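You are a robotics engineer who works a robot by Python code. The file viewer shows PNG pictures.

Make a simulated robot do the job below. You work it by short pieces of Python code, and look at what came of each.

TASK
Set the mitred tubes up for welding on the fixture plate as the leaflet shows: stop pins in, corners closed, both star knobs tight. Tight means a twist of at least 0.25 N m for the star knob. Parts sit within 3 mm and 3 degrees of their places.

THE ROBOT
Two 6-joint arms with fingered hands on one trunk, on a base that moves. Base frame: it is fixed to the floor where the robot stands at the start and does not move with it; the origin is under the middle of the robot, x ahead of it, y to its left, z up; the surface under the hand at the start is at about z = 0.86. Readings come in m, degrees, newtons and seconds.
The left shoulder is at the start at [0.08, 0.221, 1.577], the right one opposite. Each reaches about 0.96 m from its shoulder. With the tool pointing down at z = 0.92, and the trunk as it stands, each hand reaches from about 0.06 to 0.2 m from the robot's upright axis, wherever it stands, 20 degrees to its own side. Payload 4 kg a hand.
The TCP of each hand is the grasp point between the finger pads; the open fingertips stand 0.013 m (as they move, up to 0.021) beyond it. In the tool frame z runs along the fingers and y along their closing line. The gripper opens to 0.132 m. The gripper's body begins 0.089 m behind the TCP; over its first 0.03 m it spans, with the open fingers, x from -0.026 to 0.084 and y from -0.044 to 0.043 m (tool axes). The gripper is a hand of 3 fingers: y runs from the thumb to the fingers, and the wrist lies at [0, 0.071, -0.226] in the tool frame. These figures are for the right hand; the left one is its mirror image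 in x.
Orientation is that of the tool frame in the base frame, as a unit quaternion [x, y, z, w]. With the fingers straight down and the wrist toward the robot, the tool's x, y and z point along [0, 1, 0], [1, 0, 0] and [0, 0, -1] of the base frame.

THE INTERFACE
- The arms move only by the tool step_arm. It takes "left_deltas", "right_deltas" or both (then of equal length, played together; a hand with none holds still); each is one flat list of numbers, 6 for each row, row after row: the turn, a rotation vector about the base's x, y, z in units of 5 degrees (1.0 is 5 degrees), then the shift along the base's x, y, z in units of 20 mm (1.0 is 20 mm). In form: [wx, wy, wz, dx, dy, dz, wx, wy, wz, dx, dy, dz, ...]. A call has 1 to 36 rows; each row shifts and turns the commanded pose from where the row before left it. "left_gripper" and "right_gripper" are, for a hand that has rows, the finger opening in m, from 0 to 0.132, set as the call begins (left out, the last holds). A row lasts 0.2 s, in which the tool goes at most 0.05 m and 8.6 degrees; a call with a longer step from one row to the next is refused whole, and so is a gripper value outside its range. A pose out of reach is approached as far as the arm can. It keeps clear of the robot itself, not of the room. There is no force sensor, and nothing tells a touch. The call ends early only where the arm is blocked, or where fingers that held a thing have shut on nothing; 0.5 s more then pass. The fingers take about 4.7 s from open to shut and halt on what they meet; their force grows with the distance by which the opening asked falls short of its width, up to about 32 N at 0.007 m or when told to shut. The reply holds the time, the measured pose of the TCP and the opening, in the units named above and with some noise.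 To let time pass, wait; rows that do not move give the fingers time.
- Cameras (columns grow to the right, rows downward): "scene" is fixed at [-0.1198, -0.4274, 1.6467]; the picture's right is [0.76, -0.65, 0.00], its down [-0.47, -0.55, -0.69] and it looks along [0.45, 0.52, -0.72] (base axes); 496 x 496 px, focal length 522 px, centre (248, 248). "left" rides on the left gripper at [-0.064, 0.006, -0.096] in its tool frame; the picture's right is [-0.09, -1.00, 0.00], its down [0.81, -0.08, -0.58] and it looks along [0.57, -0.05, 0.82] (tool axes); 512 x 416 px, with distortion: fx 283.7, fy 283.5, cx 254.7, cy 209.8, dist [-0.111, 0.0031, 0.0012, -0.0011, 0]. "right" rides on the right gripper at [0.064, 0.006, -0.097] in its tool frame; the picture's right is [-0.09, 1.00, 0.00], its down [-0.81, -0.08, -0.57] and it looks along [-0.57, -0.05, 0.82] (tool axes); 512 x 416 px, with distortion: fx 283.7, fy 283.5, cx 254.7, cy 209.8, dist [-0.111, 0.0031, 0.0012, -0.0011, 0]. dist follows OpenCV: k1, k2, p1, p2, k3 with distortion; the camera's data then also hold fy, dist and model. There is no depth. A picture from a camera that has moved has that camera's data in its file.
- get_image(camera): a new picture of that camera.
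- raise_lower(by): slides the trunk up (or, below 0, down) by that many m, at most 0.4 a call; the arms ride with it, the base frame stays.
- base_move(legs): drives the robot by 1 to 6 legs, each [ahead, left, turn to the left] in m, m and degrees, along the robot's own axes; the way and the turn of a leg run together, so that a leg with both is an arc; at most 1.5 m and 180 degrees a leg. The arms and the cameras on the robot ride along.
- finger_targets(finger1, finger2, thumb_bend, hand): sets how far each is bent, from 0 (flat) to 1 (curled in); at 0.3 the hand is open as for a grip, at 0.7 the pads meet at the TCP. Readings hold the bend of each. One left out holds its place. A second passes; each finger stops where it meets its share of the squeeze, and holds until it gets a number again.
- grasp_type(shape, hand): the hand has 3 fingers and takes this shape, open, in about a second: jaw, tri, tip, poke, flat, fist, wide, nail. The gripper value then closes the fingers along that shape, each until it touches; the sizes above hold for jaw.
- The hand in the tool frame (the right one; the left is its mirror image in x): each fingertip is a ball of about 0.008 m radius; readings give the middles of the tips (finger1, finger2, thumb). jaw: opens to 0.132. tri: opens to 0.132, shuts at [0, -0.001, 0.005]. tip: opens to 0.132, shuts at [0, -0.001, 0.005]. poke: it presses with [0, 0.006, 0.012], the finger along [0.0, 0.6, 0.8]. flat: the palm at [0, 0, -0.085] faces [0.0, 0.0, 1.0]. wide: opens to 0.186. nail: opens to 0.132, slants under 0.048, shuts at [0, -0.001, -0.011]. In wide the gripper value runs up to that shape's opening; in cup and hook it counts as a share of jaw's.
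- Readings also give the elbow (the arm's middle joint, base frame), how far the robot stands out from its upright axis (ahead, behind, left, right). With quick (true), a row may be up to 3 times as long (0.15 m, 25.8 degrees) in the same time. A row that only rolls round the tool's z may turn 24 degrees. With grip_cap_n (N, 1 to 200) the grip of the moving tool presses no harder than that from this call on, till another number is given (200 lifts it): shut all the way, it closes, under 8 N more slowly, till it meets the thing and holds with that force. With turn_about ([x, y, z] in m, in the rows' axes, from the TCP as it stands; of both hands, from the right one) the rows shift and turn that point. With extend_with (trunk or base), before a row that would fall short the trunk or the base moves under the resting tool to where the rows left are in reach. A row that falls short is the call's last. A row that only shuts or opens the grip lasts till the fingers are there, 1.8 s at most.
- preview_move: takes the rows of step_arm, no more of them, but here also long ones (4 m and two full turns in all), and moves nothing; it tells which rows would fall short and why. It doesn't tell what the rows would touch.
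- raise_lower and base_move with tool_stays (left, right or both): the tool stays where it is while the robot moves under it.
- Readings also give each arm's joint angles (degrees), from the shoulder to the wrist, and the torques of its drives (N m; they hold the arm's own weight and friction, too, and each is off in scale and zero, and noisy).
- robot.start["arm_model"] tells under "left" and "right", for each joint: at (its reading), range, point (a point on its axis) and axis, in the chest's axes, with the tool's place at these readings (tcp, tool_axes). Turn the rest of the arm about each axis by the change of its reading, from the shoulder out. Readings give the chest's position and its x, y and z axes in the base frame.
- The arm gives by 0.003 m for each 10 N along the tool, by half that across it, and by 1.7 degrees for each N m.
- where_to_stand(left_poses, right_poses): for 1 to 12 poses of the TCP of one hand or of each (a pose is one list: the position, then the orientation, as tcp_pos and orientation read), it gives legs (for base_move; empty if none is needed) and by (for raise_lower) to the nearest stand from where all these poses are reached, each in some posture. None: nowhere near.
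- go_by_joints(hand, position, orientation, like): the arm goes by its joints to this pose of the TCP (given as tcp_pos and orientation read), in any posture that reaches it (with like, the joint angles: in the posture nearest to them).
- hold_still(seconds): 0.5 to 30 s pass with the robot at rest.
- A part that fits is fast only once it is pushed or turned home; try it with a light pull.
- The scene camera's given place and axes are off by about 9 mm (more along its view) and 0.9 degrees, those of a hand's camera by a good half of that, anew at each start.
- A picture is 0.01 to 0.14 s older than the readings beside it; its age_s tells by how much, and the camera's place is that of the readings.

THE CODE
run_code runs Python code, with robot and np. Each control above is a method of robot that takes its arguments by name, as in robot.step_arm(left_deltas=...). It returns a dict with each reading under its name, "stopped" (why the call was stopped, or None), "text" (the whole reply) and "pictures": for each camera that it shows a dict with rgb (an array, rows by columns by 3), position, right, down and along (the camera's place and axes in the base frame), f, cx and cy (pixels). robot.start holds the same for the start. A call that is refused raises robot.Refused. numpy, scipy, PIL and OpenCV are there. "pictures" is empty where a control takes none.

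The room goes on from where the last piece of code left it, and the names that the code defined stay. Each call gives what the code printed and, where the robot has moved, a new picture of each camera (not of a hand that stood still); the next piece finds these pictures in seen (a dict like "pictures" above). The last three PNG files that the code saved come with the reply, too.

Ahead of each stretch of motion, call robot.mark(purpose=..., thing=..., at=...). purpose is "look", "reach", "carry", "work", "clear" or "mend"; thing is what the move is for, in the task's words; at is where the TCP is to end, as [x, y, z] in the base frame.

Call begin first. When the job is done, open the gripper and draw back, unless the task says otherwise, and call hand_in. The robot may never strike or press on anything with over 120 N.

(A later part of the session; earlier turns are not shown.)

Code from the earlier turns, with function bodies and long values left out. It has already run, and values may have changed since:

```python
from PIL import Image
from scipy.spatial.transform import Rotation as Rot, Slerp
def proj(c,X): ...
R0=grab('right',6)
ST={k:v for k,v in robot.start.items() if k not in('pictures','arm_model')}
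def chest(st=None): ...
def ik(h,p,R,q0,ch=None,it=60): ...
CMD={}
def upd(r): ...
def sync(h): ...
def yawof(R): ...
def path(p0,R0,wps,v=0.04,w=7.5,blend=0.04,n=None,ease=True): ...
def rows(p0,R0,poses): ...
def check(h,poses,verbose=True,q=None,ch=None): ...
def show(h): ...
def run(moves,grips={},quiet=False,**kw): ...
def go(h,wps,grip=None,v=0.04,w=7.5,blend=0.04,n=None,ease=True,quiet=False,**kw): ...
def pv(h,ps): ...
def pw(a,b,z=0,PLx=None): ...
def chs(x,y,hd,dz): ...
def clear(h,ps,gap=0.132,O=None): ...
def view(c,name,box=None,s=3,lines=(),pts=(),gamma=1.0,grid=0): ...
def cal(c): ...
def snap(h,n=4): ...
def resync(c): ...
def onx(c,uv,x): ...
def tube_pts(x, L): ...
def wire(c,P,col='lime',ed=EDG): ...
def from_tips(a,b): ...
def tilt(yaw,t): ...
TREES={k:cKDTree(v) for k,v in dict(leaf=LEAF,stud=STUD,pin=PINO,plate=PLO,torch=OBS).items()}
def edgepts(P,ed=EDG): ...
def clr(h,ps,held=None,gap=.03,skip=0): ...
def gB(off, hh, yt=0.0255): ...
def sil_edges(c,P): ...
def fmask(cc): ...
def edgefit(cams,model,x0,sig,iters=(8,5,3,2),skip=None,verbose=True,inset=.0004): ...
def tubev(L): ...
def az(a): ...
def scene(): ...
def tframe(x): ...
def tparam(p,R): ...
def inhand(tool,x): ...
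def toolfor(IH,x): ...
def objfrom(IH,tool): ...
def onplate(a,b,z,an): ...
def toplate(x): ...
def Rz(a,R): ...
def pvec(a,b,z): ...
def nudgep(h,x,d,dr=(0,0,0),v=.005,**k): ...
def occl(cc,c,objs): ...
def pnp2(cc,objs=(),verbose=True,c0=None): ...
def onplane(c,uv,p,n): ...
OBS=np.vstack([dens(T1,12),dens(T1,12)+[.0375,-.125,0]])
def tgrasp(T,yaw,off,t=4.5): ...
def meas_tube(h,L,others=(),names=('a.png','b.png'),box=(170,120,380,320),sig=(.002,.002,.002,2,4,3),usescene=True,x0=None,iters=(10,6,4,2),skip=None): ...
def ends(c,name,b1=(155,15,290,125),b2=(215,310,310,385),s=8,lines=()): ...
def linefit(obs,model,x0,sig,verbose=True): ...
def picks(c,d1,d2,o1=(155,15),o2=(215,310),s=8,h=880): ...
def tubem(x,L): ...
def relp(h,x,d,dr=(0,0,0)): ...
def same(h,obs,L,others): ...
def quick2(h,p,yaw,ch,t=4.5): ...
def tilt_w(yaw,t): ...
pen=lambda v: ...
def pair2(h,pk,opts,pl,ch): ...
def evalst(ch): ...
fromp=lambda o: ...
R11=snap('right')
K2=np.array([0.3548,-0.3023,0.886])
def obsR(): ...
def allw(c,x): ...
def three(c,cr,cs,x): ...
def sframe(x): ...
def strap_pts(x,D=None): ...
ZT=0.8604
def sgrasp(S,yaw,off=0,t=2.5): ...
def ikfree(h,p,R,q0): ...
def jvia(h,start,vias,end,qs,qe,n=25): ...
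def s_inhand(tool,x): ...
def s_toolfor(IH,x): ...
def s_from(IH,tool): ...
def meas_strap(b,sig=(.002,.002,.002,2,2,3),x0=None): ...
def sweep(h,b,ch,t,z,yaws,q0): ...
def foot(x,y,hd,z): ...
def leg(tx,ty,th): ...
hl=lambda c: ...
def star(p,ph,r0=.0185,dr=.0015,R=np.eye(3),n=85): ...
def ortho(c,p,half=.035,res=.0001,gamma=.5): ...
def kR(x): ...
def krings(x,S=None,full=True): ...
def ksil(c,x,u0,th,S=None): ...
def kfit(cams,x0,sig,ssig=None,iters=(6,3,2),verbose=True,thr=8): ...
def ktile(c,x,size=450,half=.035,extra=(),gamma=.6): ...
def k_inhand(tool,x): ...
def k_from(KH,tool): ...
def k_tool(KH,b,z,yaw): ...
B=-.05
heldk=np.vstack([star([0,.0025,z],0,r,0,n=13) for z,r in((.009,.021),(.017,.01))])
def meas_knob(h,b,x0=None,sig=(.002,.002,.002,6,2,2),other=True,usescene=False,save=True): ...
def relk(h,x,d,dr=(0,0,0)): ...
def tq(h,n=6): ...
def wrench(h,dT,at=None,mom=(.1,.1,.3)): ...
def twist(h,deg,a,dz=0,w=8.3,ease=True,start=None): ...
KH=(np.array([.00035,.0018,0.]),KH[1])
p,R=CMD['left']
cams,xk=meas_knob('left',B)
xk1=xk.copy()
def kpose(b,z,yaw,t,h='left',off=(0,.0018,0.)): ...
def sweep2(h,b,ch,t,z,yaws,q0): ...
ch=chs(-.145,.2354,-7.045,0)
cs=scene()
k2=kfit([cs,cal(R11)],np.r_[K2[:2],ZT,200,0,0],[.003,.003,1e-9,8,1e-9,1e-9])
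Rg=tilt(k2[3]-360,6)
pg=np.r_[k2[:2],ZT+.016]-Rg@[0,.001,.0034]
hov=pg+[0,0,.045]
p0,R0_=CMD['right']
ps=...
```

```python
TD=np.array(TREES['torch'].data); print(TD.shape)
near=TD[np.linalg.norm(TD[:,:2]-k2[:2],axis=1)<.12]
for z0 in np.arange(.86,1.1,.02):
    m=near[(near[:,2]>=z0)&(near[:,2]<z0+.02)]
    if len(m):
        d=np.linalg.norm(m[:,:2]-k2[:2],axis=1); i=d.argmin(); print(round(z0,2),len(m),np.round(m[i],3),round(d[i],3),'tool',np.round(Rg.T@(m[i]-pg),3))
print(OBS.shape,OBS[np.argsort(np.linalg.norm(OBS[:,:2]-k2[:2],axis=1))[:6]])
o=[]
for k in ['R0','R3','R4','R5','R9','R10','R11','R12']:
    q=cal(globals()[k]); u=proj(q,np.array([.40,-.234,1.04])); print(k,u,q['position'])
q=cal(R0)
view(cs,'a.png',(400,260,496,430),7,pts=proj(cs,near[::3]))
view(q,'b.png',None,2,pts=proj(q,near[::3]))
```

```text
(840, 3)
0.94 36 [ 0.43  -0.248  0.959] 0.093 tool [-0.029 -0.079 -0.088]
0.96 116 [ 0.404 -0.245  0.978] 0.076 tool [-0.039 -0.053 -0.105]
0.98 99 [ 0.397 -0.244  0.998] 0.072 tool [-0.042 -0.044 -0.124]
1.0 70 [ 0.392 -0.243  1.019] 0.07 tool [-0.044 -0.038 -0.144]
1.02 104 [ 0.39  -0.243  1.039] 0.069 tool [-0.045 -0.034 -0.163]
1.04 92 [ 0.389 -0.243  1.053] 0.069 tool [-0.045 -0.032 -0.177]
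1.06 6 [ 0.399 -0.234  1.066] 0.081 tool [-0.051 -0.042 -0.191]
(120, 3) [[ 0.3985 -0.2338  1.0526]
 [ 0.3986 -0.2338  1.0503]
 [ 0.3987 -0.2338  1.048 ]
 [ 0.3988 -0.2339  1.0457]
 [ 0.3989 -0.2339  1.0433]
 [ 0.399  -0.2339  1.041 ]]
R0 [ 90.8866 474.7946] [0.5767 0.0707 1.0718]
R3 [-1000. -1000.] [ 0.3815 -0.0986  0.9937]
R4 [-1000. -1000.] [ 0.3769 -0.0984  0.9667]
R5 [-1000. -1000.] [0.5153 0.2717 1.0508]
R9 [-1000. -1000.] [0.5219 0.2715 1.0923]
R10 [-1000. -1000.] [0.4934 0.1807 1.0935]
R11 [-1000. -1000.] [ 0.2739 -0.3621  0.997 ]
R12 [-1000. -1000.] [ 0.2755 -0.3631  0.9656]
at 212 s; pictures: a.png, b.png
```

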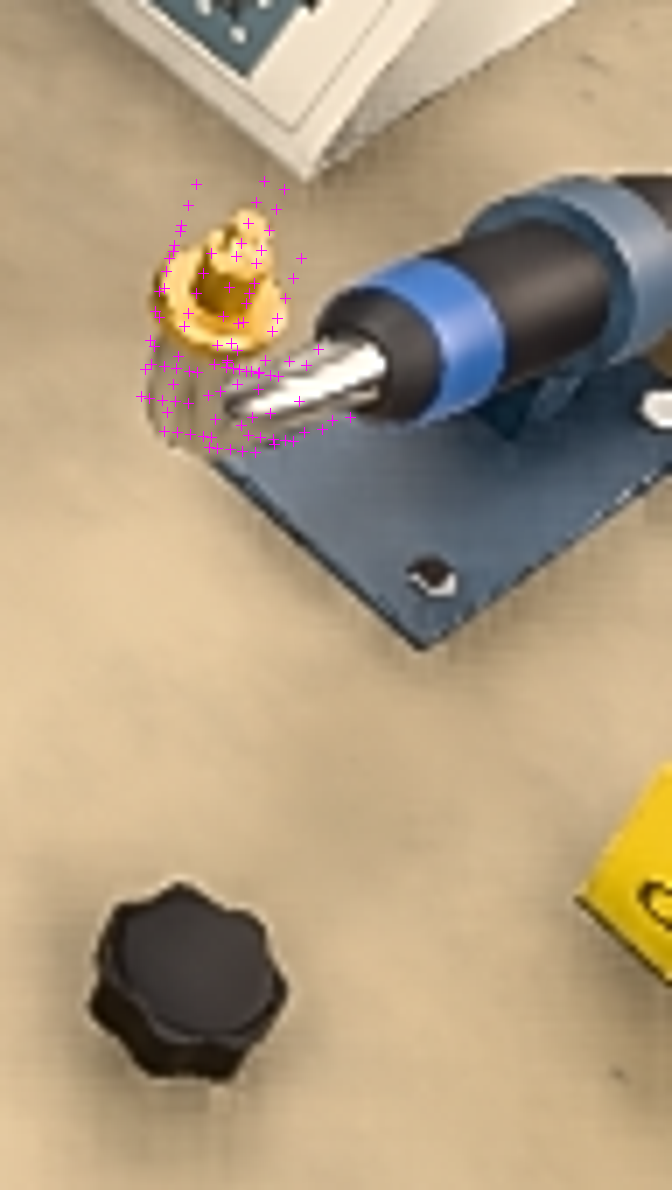

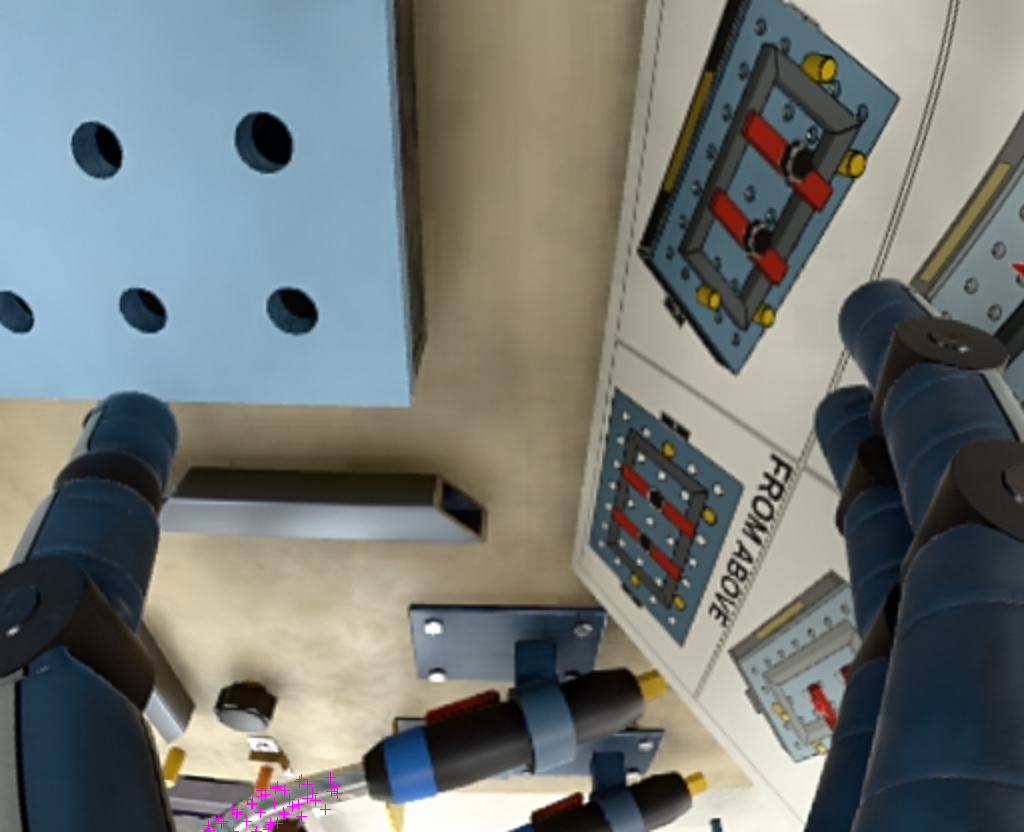

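```python
hov=pg+[-.008,-.007,.04]
p0,R0_=CMD['right']
psr=path(p0,R0_,[(np.array([.300,-.20,.98]),tilt(-165,5)),(np.array([.31,-.30,.95]),tilt(-163,5.5)),(hov,Rg)],v=.02,w=6,blend=.06,n=19)
clr('right',psr+[(pg,Rg)],gap=.056)
p,R=CMD['left']; p1=p+[0,0,.0025]
psl=[(p1,R)]*3+[(p1+[0,0,.002],R),(p1+[0,0,.007],R)]; psl+=twist('left',100,p1+R@KH[0],.022,start=psl[-1])
print(len(psl)); pv('left',psl)
robot.mark(purpose='reach',thing='second star knob',at=list(pg))
run({'left':psl,'right':psr},{'left':.056,'right':.054})
RK=snap('right'); c=cal(RK)
k2=kfit([c],k2,[.003,.003,1e-9,8,1e-9,1e-9])
cams,xk=meas_knob('left',B,x0=np.r_[xk1[:3],23.3,0,0],sig=(.001,.001,.002,8,1e-9,1e-9),other=False,usescene=True)
Image.fromarray(ktile(c,k2,700)).save('b.png')
```

```text
{'leaf': 'hand 209@19', 'stud': 'hand 192@0', 'pin': 'hand 94@0', 'plate': 'hand 95@0', 'torch': 'hand 7@19'}
19
left n 19 maxerr 0.0 min [ -28.   -4.    0.   88.   11. -112.   67.] max [-24.   6.   0. 105.  35. -68. 162.] end [-28.  -4.   0. 105.  11. -68. 162.]
max step (np.float64(7.6923076923077005), np.float64(0.0050000000000000044))
every row is in reach
left fingertips at the last pose, as now bent (base frame): [[0.414, 0.141, 0.997], [0.394, 0.128, 0.997], [0.43, 0.095, 0.993]]
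left t 217.3 p [0.4159 0.1152 0.9977] yaw 123.3 z [-0.0608  0.0777 -0.9951] dp(mm) [ 0.4  2.  -0.3] dR [0.3 0.1 0.1] gap 0.0554 bend [0.53, 0.53, 0.53] 
   q [-28.5, -4.8, 0.0, 106.1, 10.4, -68.4, 162.6] tq [0.9, 6.78, -0.13, 6.69, 0.13, 0.48, -0.2] stopped None
right t 217.3 p [ 0.3467 -0.3076  0.9191] yaw -162.9 z [-0.1013 -0.0295 -0.9944] dp(mm) [-0.3  0.5 -0.6] dR [ 0.1  0.1 -0.1] gap 0.0534 bend [0.54, 0.54, 0.54] 
   q [33.8, 0.5, 0.0, 87.3, 31.3, -73.2, 111.9] tq [-0.09, 8.15, -0.4, 8.1, 0.32, -0.01, 0.09] stopped None
kfit [  0.3542  -0.3007   0.8604 197.2337   0.       0.    ] n [104] med px 0.18 
pnp2 pts 140 [ 0.2  0.   0.5 -0.9  0.6 -0.8] med px 0.18
kfit [ 0.415   0.1155  0.9524 22.9758  0.      0.    ] n [112, 22] med px 0.26 
knob [ -0.38 -50.37  41.88] [22.9758  0.      0.    ] by grip [ -0.75 -49.53  72.09] [122.5843   0.2144   0.181 ] in hand [ 0.3365 -2.0393 29.9818]
at 217 s; pictures: scene, right, left, a.png, b.png
```

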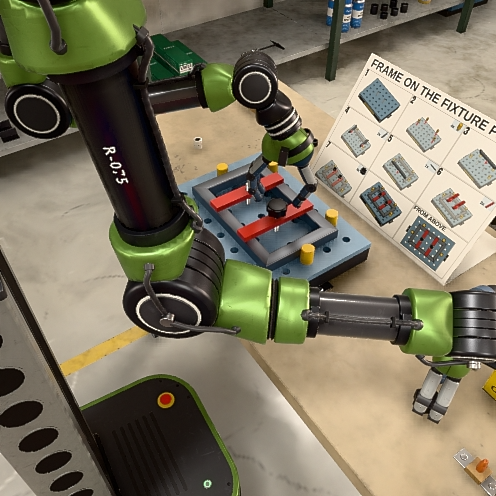

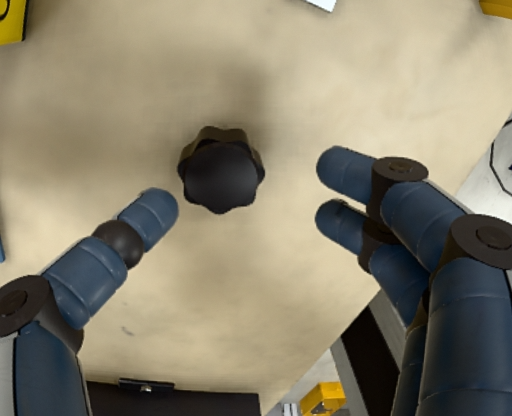

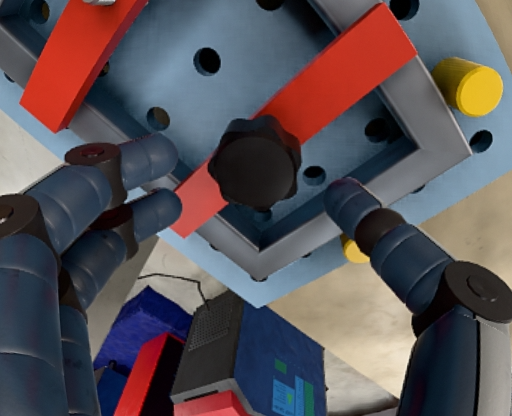

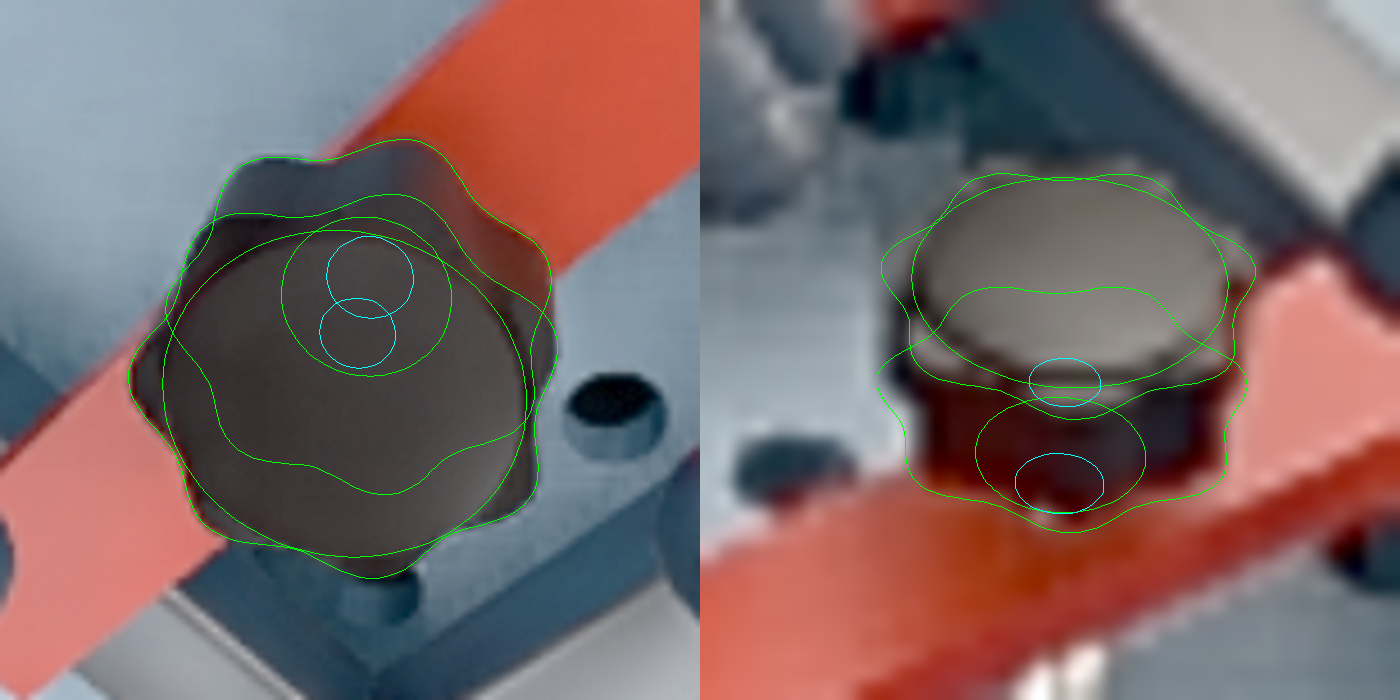

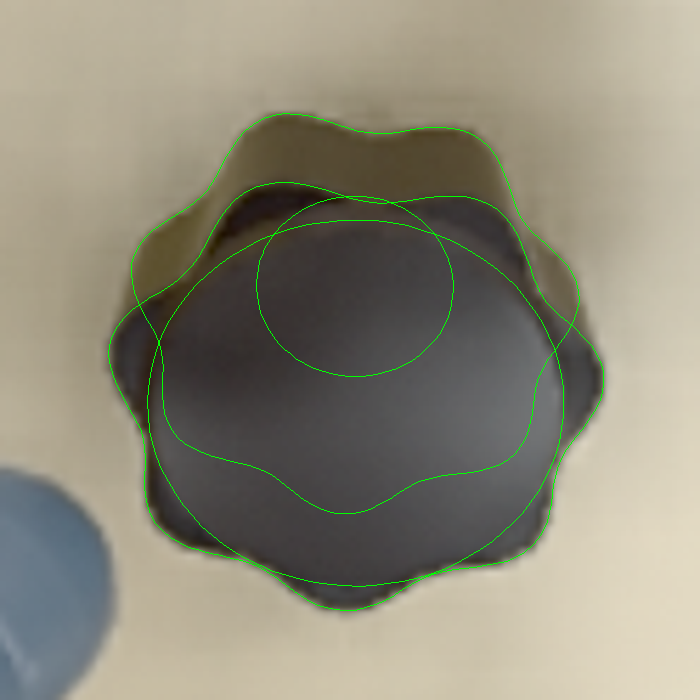

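```python
pg=np.r_[k2[:2],ZT+.016]-Rg@[0,.0015,.003]
go('right',[(pg+[0,0,.026],Rg),(pg,Rg)],v=.012,blend=.008)
RK2=snap('right'); c2=cal(RK2)
xk2=kfit([c2],k2,[.003,.003,.001,8,1e-9,1e-9]); print(k_inhand(c2['tool'],xk2)[0]*1e3,ST['right_fingertips'])
Image.fromarray(ktile(c2,xk2,700)).save('b.png')
```

```text
right t 218.8 p [ 0.3547 -0.2994  0.8794] yaw -162.9 z [-0.1029 -0.0283 -0.9943] dp(mm) [-1.2  0.8  0.2] dR [ 0.1  0.2 -0.1] gap 0.0534 bend [0.54, 0.54, 0.54] 
   q [31.9, 1.8, 0.0, 79.1, 32.2, -66.4, 109.9] tq [-0.38, 9.31, -0.15, 7.29, 0.4, 0.05, 0.05] stopped None
kfit [  0.3535  -0.3017   0.8606 197.2064   0.       0.    ] n [141] med px 0.26 
[2.0325 1.7241 2.8449] [[0.0122, 0.0343, 0.0051], [-0.0122, 0.0352, 0.0046], [0.0, -0.035, 0.0041]]
at 219 s; pictures: scene, right, b.png
```

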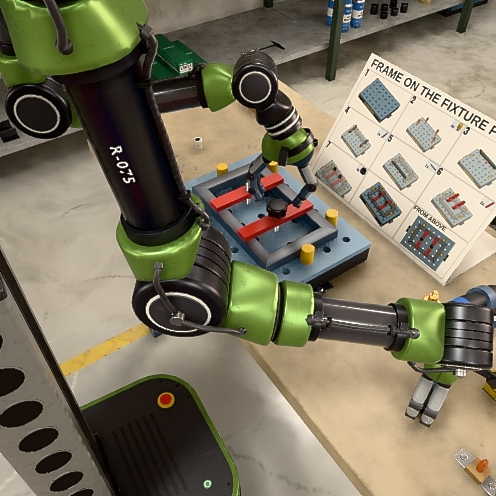

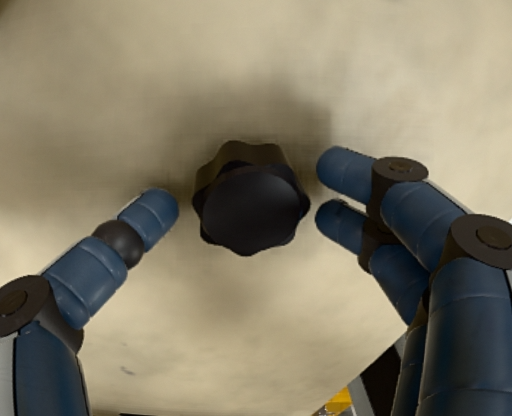

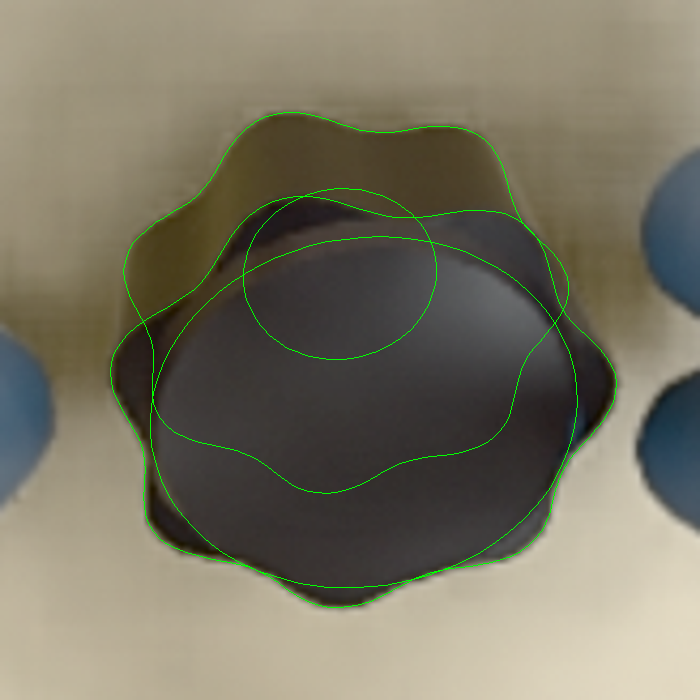

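```python
p,R=CMD['right']
run({'right':[(p+R@[.0017,0,0],R)]*6},{'right':.026})
RK3=snap('right'); c3=cal(RK3)
xk2=kfit([c3],xk2,[.003,.003,.002,8,3,3])
KH2=k_inhand(c3['tool'],xk2); print(KH2[0]*1e3,ST['right_fingertips'])
Image.fromarray(ktile(c3,xk2,900,.04)).save('a.png')
```

```text
right t 220.0 p [ 0.3553 -0.3014  0.8782] yaw -162.9 z [-0.1013 -0.0295 -0.9944] dp(mm) [-1.1  0.4 -1. ] dR [ 0.1  0.1 -0.1] gap 0.0361 bend [0.6, 0.6, 0.59] 
   q [32.0, 2.0, 0.0, 78.7, 32.3, -66.3, 109.6] tq [0.16, 8.96, -0.49, 7.81, 0.26, -0.04, 0.09] stopped None
kfit [  0.3525  -0.3027   0.8619 199.2479   2.0505  -0.9274] n [88] med px 0.17 
[0.6216 3.1181 0.4785] [[0.0116, 0.0248, 0.0047], [-0.0127, 0.0233, 0.0041], [-0.0002, -0.0227, 0.002]]
at 220 s; pictures: scene, right, a.png
```

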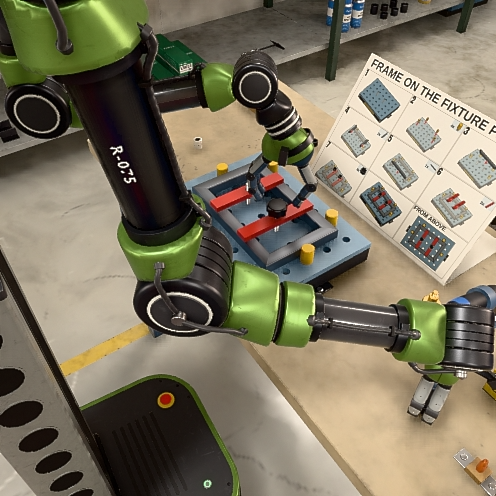

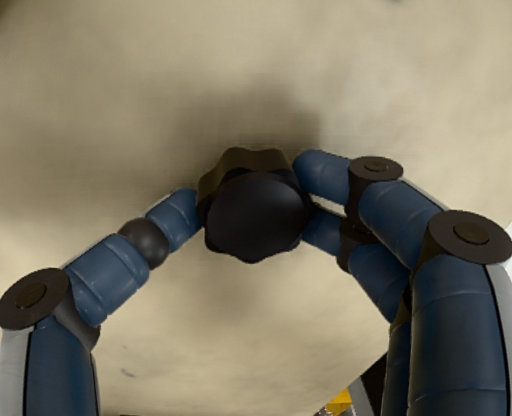

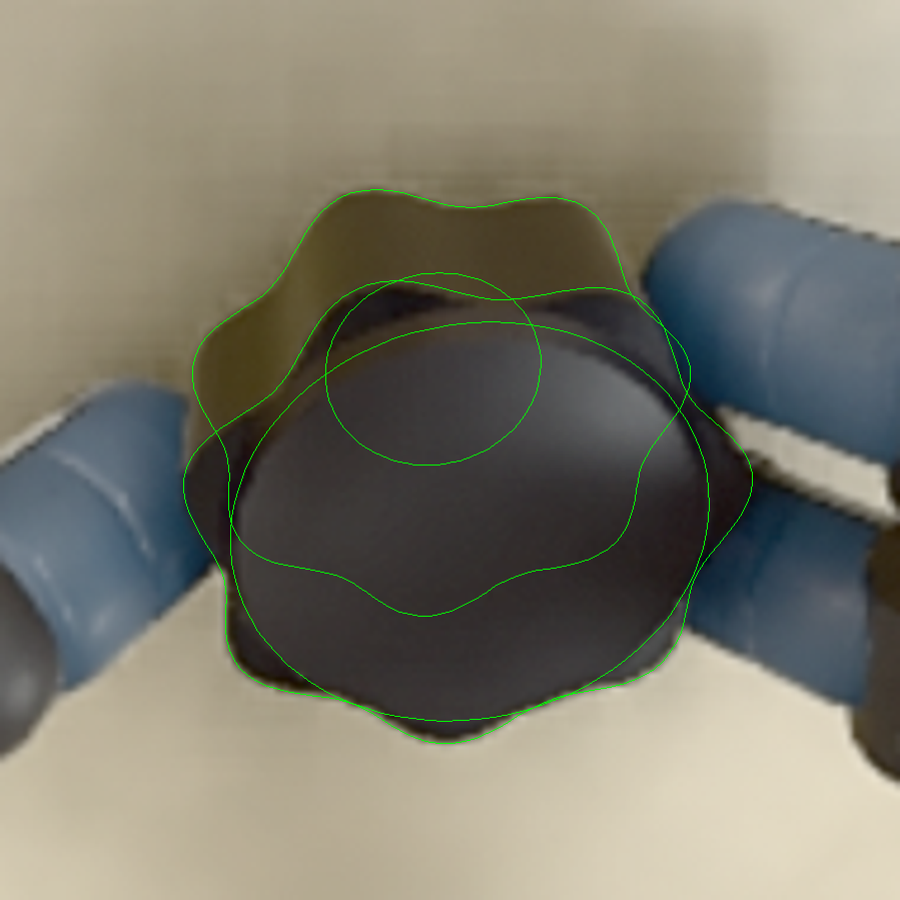

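```python
p0,R0_=CMD['right']
pw_=np.array([.35,-.105,1.0])
psr=path(p0,R0_,[(p0+[-.004,-.002,.022],R0_),(np.array([.30,-.29,.94]),R0_),(np.array([.295,-.17,.985]),tilt(-166,6)),(pw_,tilt(-168,6))],v=.025,w=6,blend=.05)
pv('right',psr); clr('right',psr,heldk,gap=.036)
robot.mark(purpose='carry',thing='second star knob',at=list(pw_))
run({'right':psr})
robot.mark(purpose='reach',thing='first star knob',at=list(kpose(-.05,.0428,126,6)[0]))
L=leg(-.130,.2316,-7.045); print(L)
r=upd(robot.base_move(legs=[L],tool_stays='both')); print(r['stopped'],ST['robot x, y, heading'],ST['chest position'])
show('left');show('right'); sync('left'); sync('right')
cams,xk=meas_knob('left',B,x0=np.r_[xk1[:3],23.3,0,0],sig=(.001,.001,.002,8,1e-9,1e-9))
ch=chest()
for t in (5,6,7):
    print([sweep2('left',-.05,ch,t,z,np.linspace(126,-183,22),[-25,10,0,70,10,-50,160]) for z in (.0435,.036)])
print([sweep2('right',.05,ch,6,z,np.linspace(182,-139,22),[25,10,0,70,-10,-50,-160]) for z in (.0435,.036)])
```

```text
right n 14 maxerr 0.0001 min [  1. -18.   0.  81.  14. -77. 111.] max [ 35.   2.   0. 117.  32. -68. 154.] end [  1. -15.   0. 116.  14. -70. 154.]
max step (np.float64(0.6156859187891421), np.float64(0.02447410499233392))
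every row is in reach
right fingertips at the last pose, as now bent (base frame): [[0.326, -0.122, 0.997], [0.322, -0.098, 0.998], [0.371, -0.1, 0.995]]
{'leaf': 'hand 213@0 part 250@0', 'stud': 'hand 202@13 part 207@13', 'pin': 'hand 105@13 part 111@13', 'plate': 'hand 104@13 part 107@13', 'torch': 'hand 8@0 part 86@6'}
right t 223.3 p [ 0.3474 -0.1042  1.    ] yaw -167.8 z [-0.1018 -0.018  -0.9946] dp(mm) [-2.6  0.8  0. ] dR [ 0.2 -0.   0.2] gap 0.0361 bend [0.6, 0.6, 0.59] 
   q [2.0, -16.1, 0.0, 116.7, 15.2, -70.1, 152.9] tq [-0.46, 3.83, -0.01, 8.49, 0.1, 0.22, 0.04] stopped None
[-0.1342037801596411, 0.02477665235116994, 4.755000000000001]
None [-0.1197, 0.2293, -6.7] [-0.12, 0.2284, 1.5774]
left t 226.6 p [0.4236 0.1151 0.9992] yaw 123.0 z [-0.0606  0.0779 -0.9951] dp(mm) [8.1 1.9 1.2] dR [ 0.3  0.1 -0.1] gap 0.0554 bend [0.53, 0.53, 0.53] 
   q [-27.3, 18.4, 0.0, 77.6, 14.3, -64.4, 155.1] tq [0.05, 14.03, -0.21, 6.68, -0.04, 0.31, -0.13] stopped None
right t 226.6 p [ 0.3538 -0.1044  0.9999] yaw -167.9 z [-0.1002 -0.0191 -0.9948] dp(mm) [ 3.8  0.6 -0.1] dR [ 0.2 -0.1  0.1] gap 0.0361 bend [0.6, 0.61, 0.59] 
   q [10.0, 1.8, 0.0, 99.3, 16.8, -71.2, 149.9] tq [0.35, 9.92, -0.3, 7.77, 0.1, 0.34, 0.02] stopped None
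pnp2 pts 176 [-1.   0.8 -0.4 -0.8  1.3  1.5] med px 0.18
pnp2 pts 149 [ 0.1 -0.2 -0.4  0.   0.9 -0.4] med px 0.17
kfit [ 0.4154  0.1157  0.9537 23.3772  0.      0.    ] n [90, 48] med px 0.37 
knob [ -0.08 -50.14  43.14] [23.3772  0.      0.    ] by grip [  5.45 -48.13  72.38] [122.5248   0.1836   0.2142] in hand [ 5.5783  0.9569 29.3567]
['e0.0001 q3 40..73 q5 -113 q4 34 q6 -138..157', 'e0.0001 q3 37..71 q5 -111 q4 35 q6 -137..156']
['e0.0001 q3 42..72 q5 -113 q4 33 q6 -138..157', 'e0.0001 q3 40..71 q5 -111 q4 34 q6 -138..157']
['e0.0001 q3 45..71 q5 -113 q4 32 q6 -139..157', 'e0.0001 q3 42..70 q5 -111 q4 33 q6 -138..157']
['e0.0001 q3 40..71 q5 -112 q4 34 q6 -152..157', 'e0.0001 q3 37..69 q5 -110 q4 34 q6 -152..157']
at 227 s; pictures: scene, right, left, a.png
```

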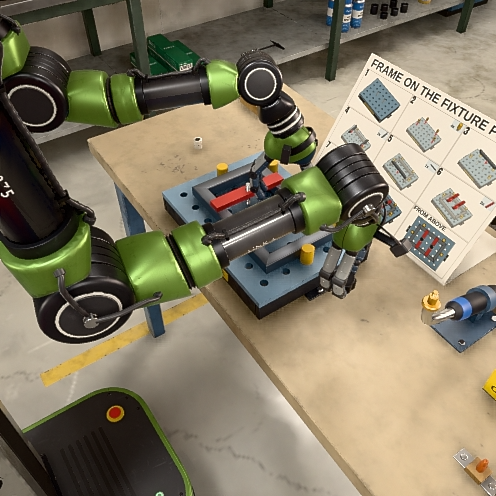

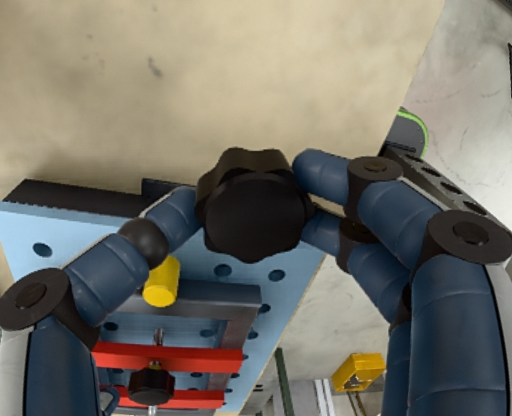

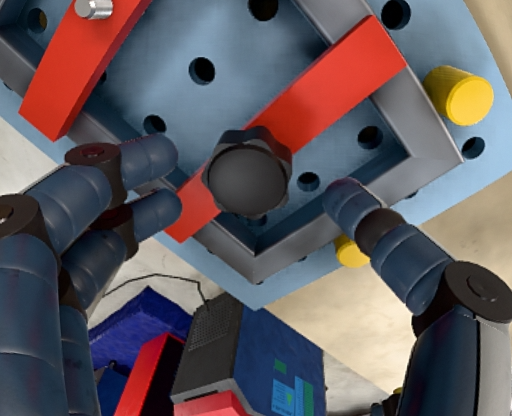

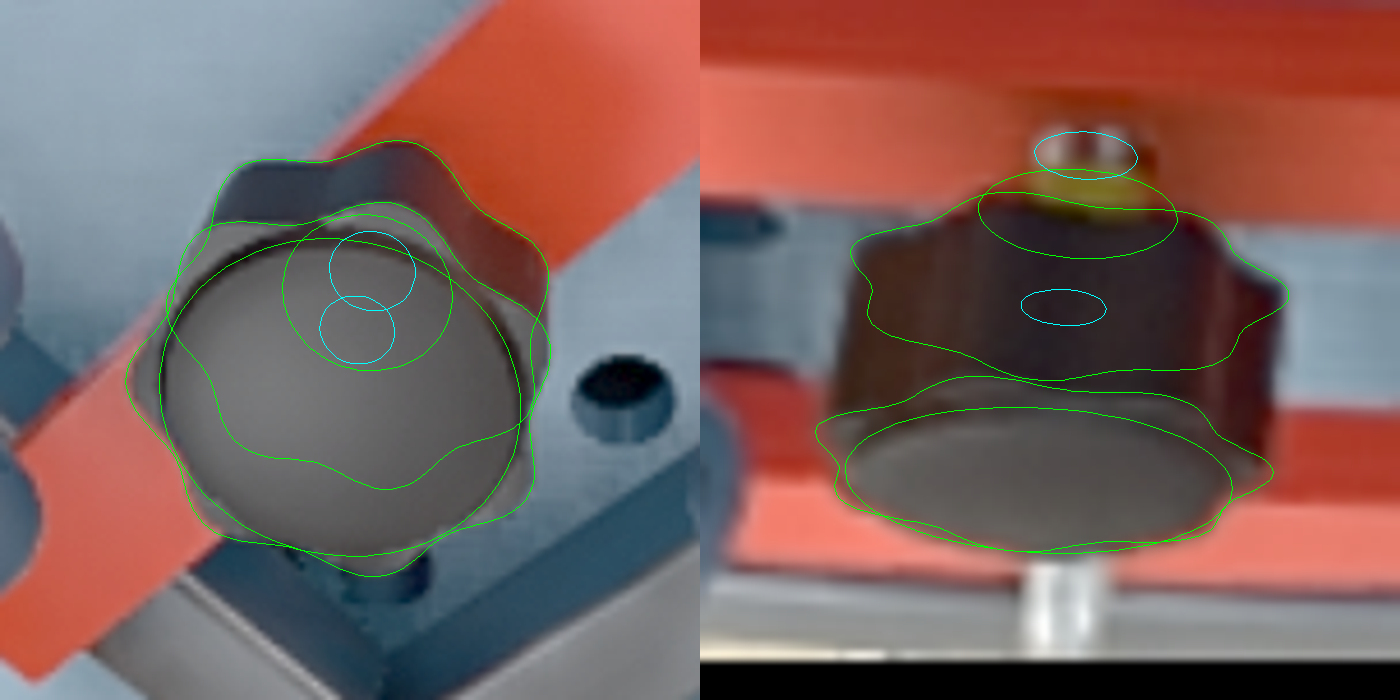

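```python
resync(cams[0])
pg,Rg=kpose(B,.0429,126.3,5,off=(.0003,.0015,.0025))
go('left',[(pg+[0,0,.018],Rg),(pg,Rg)],v=.009,w=3,blend=.005)
cams,xk=meas_knob('left',B,x0=xk,sig=(.001,.001,.002,8,1e-9,1e-9))
p,R=CMD['left']; ps=twist('left',-308.57,p+R@KH[0],-.0013,start=(p-[0,0,.003],R)); print(len(ps))
check('left',ps); print(robot.preview_move(left_deltas=rows(*CMD['left'],ps[1::2]+[ps[-1]]))['text'])
```

```text
left t 228.0 p [0.4182 0.1154 0.9716] yaw 126.3 z [-0.054   0.0748 -0.9957] dp(mm) [ 1.5  0.8 -0.2] dR [ 0.3  0.1 -0. ] gap 0.0554 bend [0.53, 0.53, 0.53] 
   q [-28.2, 17.4, 0.0, 74.5, 12.2, -58.9, 158.2] tq [0.58, 15.19, 0.16, 6.09, 0.1, 0.49, -0.19] stopped None
pnp2 pts 116 [-0.9 -0.4 -0.2 -0.5  1.8 -1.1] med px 0.18
pnp2 pts 143 [ 0.1 -0.3 -0.3 -0.6  0.3 -0.1] med px 0.17
kfit [ 0.4155  0.1156  0.9536 23.0182  0.      0.    ] n [99, 45] med px 0.34 
knob [  0.08 -50.21  43.02] [23.0182  0.      0.    ] by grip [  0.15 -49.75  45.09] [125.564    0.2228  -0.3991] in hand [0.7073 1.3205 2.0323]
39
left n 39 maxerr 0.0 min [ -35.   18.    0.   40.  -35. -113. -137.] max [-24.  38.   0.  73.  35. -59. 152.] end [ -33.   19.    0.   71.  -23.  -63. -137.]
every row is in reach
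left fingertips at the last pose, as now bent (base frame): [[0.381, 0.129, 0.966], [0.382, 0.105, 0.966], [0.454, 0.114, 0.961]]
at 228 s; pictures: scene, left, a.png
```

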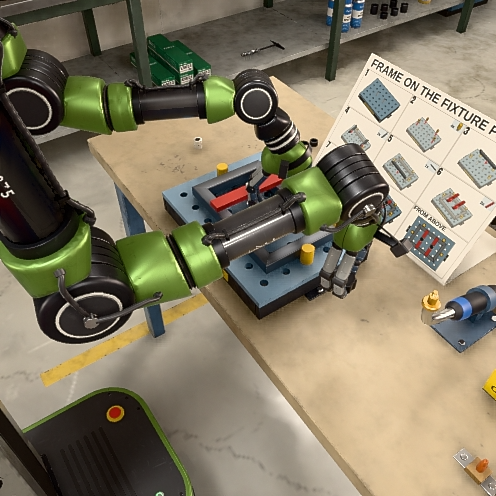

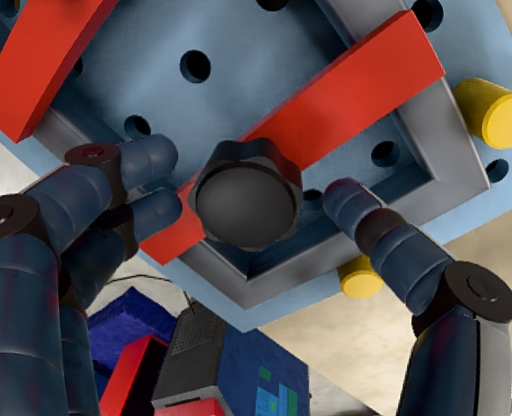

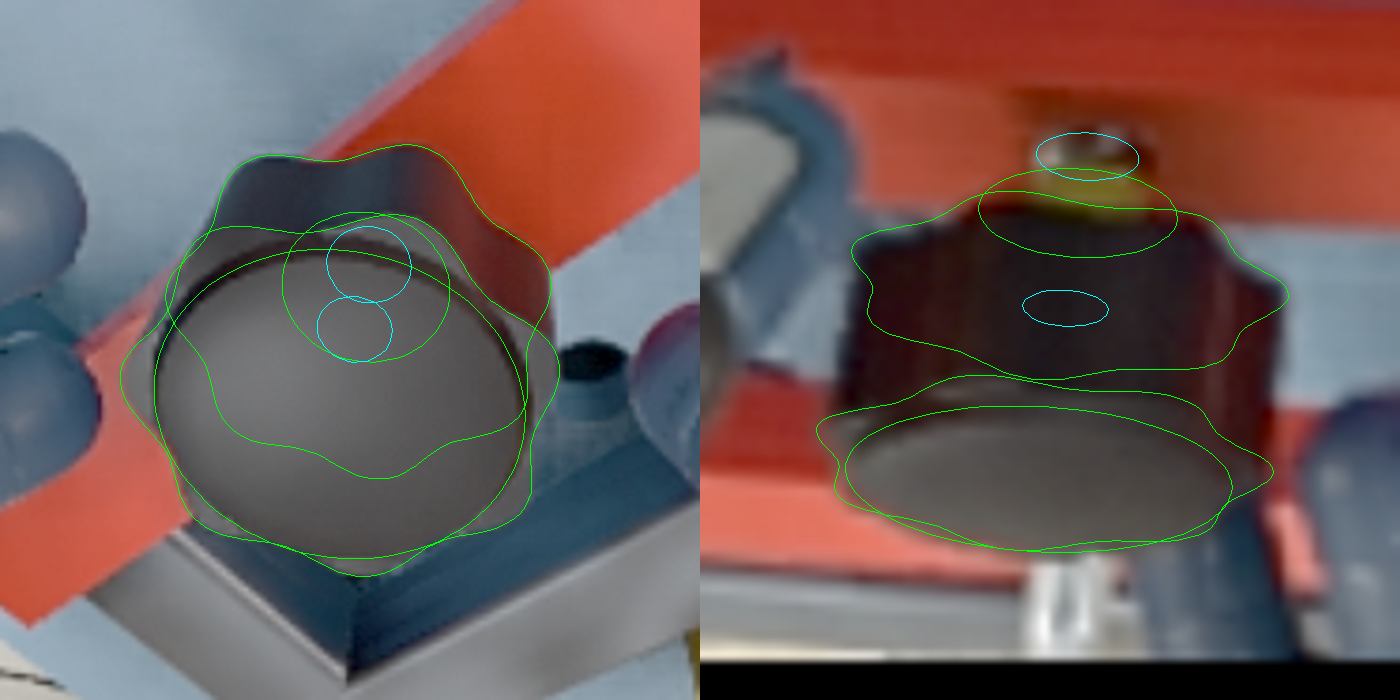

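```python
robot.mark(purpose='work',thing='first star knob',at=list(CMD['left'][0]))
p,R=CMD['left']
run({'left':[(p,R)]*4+[(p-[0,0,.001],R),(p-[0,0,.0015],R)]},{'left':.027})
cams,xk=meas_knob('left',B,x0=xk,sig=(.001,.001,.002,8,1e-9,1e-9),save=False); print(ST['left_fingertips'])
kh=k_inhand(cams[0]['tool'],xk)[0]
p,R=CMD['left']; ps=twist('left',-308.57,p+R@kh,-.0013,w=8.58,ease=False)
ps=[(q-[0,0,.002*min(1,(i+1)/2)],R_) for i,(q,R_) in enumerate(ps)]
run({'left':ps})
cams,xk=meas_knob('left',B,x0=xk-[0,0,.0013,0,0,0],sig=(.001,.001,.002,8,1e-9,1e-9)); print(ST['left_fingertips'])
```

```text
left t 230.2 p [0.4174 0.1148 0.97  ] yaw 126.3 z [-0.054   0.0748 -0.9957] dp(mm) [ 0.7  0.2 -0.3] dR [ 0.3  0.1 -0. ] gap 0.036 bend [0.61, 0.6, 0.59] 
   q [-28.2, 17.5, 0.0, 74.1, 12.1, -58.7, 158.2] tq [0.25, 14.34, 0.03, 5.93, 0.12, 0.54, -0.21] stopped None
pnp2 pts 103 [ 0.   0.1  0.1 -0.3  0.5 -0.3] med px 0.18
pnp2 pts 151 [ 0.3 -0.3 -0.4 -0.3  1.  -0.1] med px 0.17
kfit [ 0.4156  0.1157  0.954  22.773   0.      0.    ] n [52, 41] med px 0.29 
knob [  0.1  -50.05  43.45] [22.773  0.     0.   ] by grip [  0.39 -49.8   43.81] [125.6162   0.2217  -0.4475] in hand [0.7325 1.7851 0.3539]
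[[-0.0127, 0.0244, 0.004], [0.0119, 0.0255, 0.0056], [0.0001, -0.024, 0.0029]]
left t 237.9 p [0.418  0.116  0.9689] yaw 178.0 z [-0.0875  0.0072 -0.9961] dp(mm) [ 1.1 -0.3  1.9] dR [0.2 0.  0.2] gap 0.0362 bend [0.61, 0.6, 0.59] 
   q [-33.2, 18.5, 0.0, 72.4, -23.5, -64.0, -136.7] tq [-0.23, 14.28, 0.28, 6.76, 0.27, 0.27, -0.1] stopped None
pnp2 pts 93 [-0.9  0.6 -0.2  0.2 -0.1  0.3] med px 0.16
pnp2 pts 145 [ 0.  -0.4 -0.5 -0.1  0.  -0.6] med px 0.19
kfit [ 0.4153  0.1159  0.9525 22.2727  0.      0.    ] n [73, 39] med px 0.33 
knob [ -0.18 -49.95  41.95] [22.2727  0.      0.    ] by grip [ -0.23 -49.62  42.27] [177.2893   0.7377  -0.3758] in hand [0.6764 1.7481 0.3249]
[[-0.0119, 0.0226, 0.0037], [0.0121, 0.0233, 0.0042], [0.0001, -0.024, 0.0029]]
at 238 s; pictures: scene, left, a.png
```

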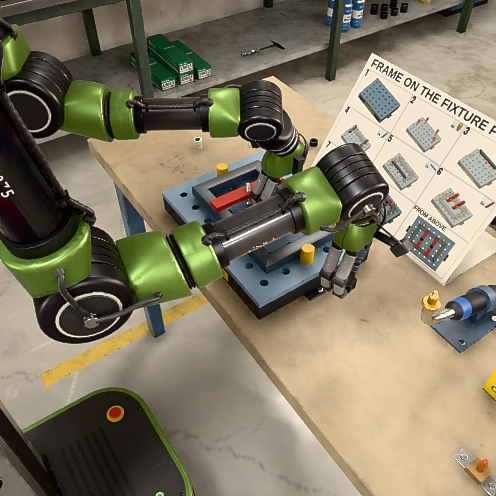

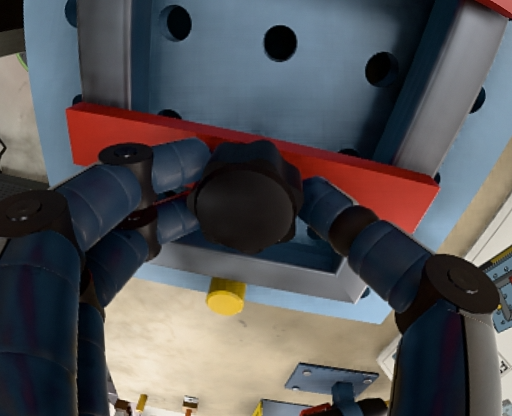

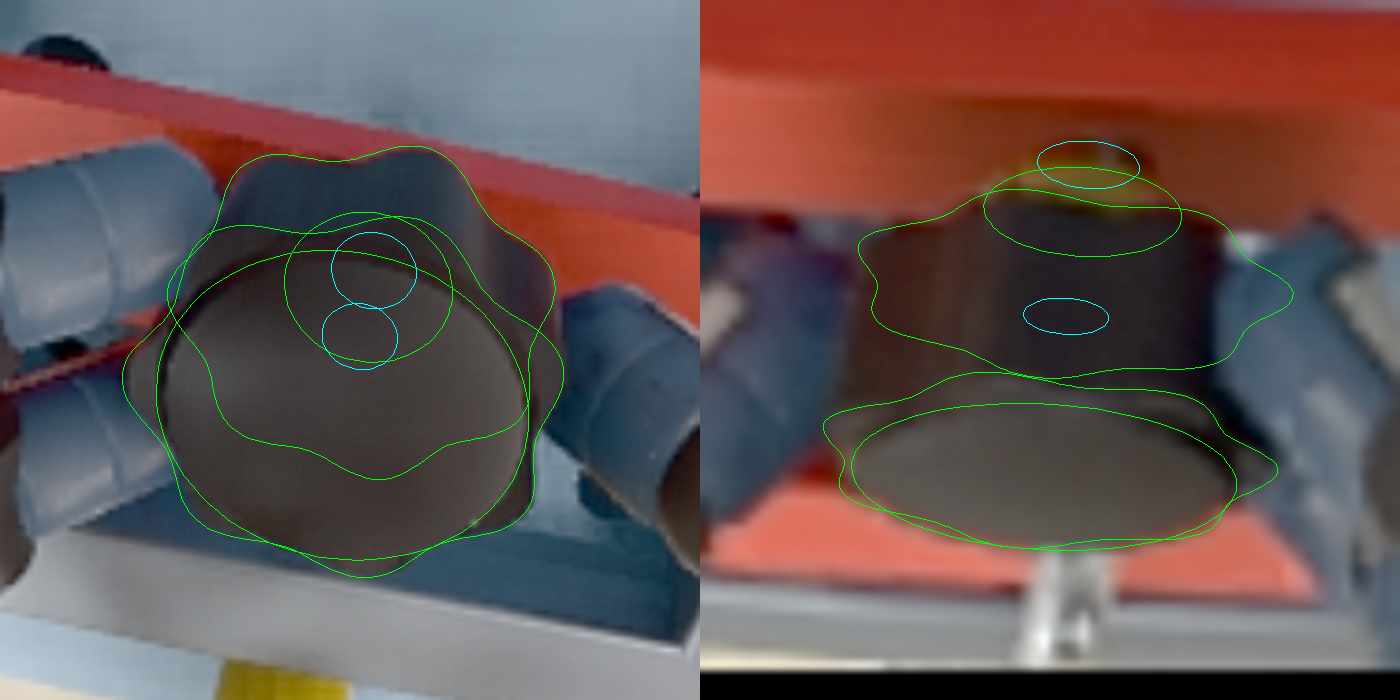

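```python
SG=(.001,.001,.002,8,1e-9,1e-9); STK=308.57
def mk(h,b,x,dz=0,dph=0,**k):
    return meas_knob(h,b,x0=np.r_[pw(0,b)[:2],x[2]+dz,x[3]+dph,0,0],sig=SG,**k)
def unwind(h,b,ztcp,deg=STK,t=5,off=(.0005,.0016),g=.054,bias=(0,0,0)):
    p,R=CMD[h]; R1=tilt(yawof(R),t); a=pw(0,b,ztcp-.003)+bias; p1=a-R1@[off[0],off[1],.003]
    run({h:path(p,R,[(p1,R1)],n=4,ease=False)},{h:g},quiet=True)
    if ST[h+'_finger_gap']<g-.004: print('gap',ST[h+'_finger_gap']); run({h:[CMD[h]]*2},quiet=True)
    return run({h:twist(h,deg,a,0,w=8.58,ease=abs(deg)<299)})
def closek(h,dz=.0015,g=.027):
    p,R=CMD[h]; return run({h:[(p,R)]*3+[(p-[0,0,dz*.6],R),(p-[0,0,dz],R)]},{h:g},quiet=True)
def stroke(h,kh,deg,push=.001,w=8.58):
    p,R=CMD[h]; ps=twist(h,-deg,p+R@kh,-.0015*deg/360,w=w,ease=deg<299)
    return run({h:[(q-[0,0,push*min(1,(i+1)/2)],R_) for i,(q,R_) in enumerate(ps)]})
unwind('left',B,.060)
cams,xk=mk('left',B,xk)
kh=k_inhand(cams[0]['tool'],xk)[0]
if abs(kh[0]-.0005)<.002 and abs(kh[1]-.0016)<.002:
    closek('left'); print(ST['left_finger_gap'])
    stroke('left',np.array([.0006,.0018,kh[2]-.0017]),STK)
    cams,xk=mk('left',B,xk,-.0013)
```

```text
left t 247.4 p [0.4167 0.1134 0.9713] yaw 126.2 z [-0.0502  0.0634 -0.9967] dp(mm) [-0.3 -1.2  0.9] dR [-0.4 -0.1 -0. ] gap 0.0537 bend [0.54, 0.53, 0.54] 
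   q [-28.1, 17.1, 0.0, 74.8, 12.7, -58.5, 157.9] tq [0.09, 13.82, 0.05, 6.6, -0.07, 0.44, -0.13] stopped None
pnp2 pts 110 [-0.3  1.2 -0.1 -0.3  0.5 -0.6] med px 0.19
pnp2 pts 150 [ 0.2 -0.3 -0.4 -0.2  0.9 -0.1] med px 0.16
kfit [ 0.4154  0.1156  0.9522 22.7018  0.      0.    ] n [99, 44] med px 0.30 
knob [ -0.03 -50.17  41.65] [22.7018  0.      0.    ] by grip [ -0.44 -50.16  44.76] [125.5479  -0.4172  -0.656 ] in hand [0.0461 1.2648 3.0718]
0.035
left t 256.9 p [0.4177 0.116  0.9694] yaw 177.6 z [-0.0847  0.0046 -0.9964] dp(mm) [ 0.4 -0.3  2.8] dR [ 0.1 -0.1 -0.2] gap 0.0351 bend [0.61, 0.6, 0.59] 
   q [-33.1, 18.3, 0.0, 72.7, -23.1, -63.6, -137.2] tq [2.18, 14.78, 0.07, 7.56, -1.11, 0.11, -0.49] stopped None
pnp2 pts 94 [-0.4 -0.5 -0.6 -0.8 -0.1 -0.5] med px 0.22
pnp2 pts 150 [ 0.1 -0.2 -0.9  0.1  1.1 -0.4] med px 0.18
kfit [ 0.4154  0.1158  0.9512 23.1659  0.      0.    ] n [78, 38] med px 0.30 
knob [ -0.04 -49.97  40.64] [23.1659  0.      0.    ] by grip [  0.11 -50.78  42.44] [176.8629   0.4283  -0.5051] in hand [-0.4657  1.7297  1.8028]
at 257 s; pictures: scene, a.png
```

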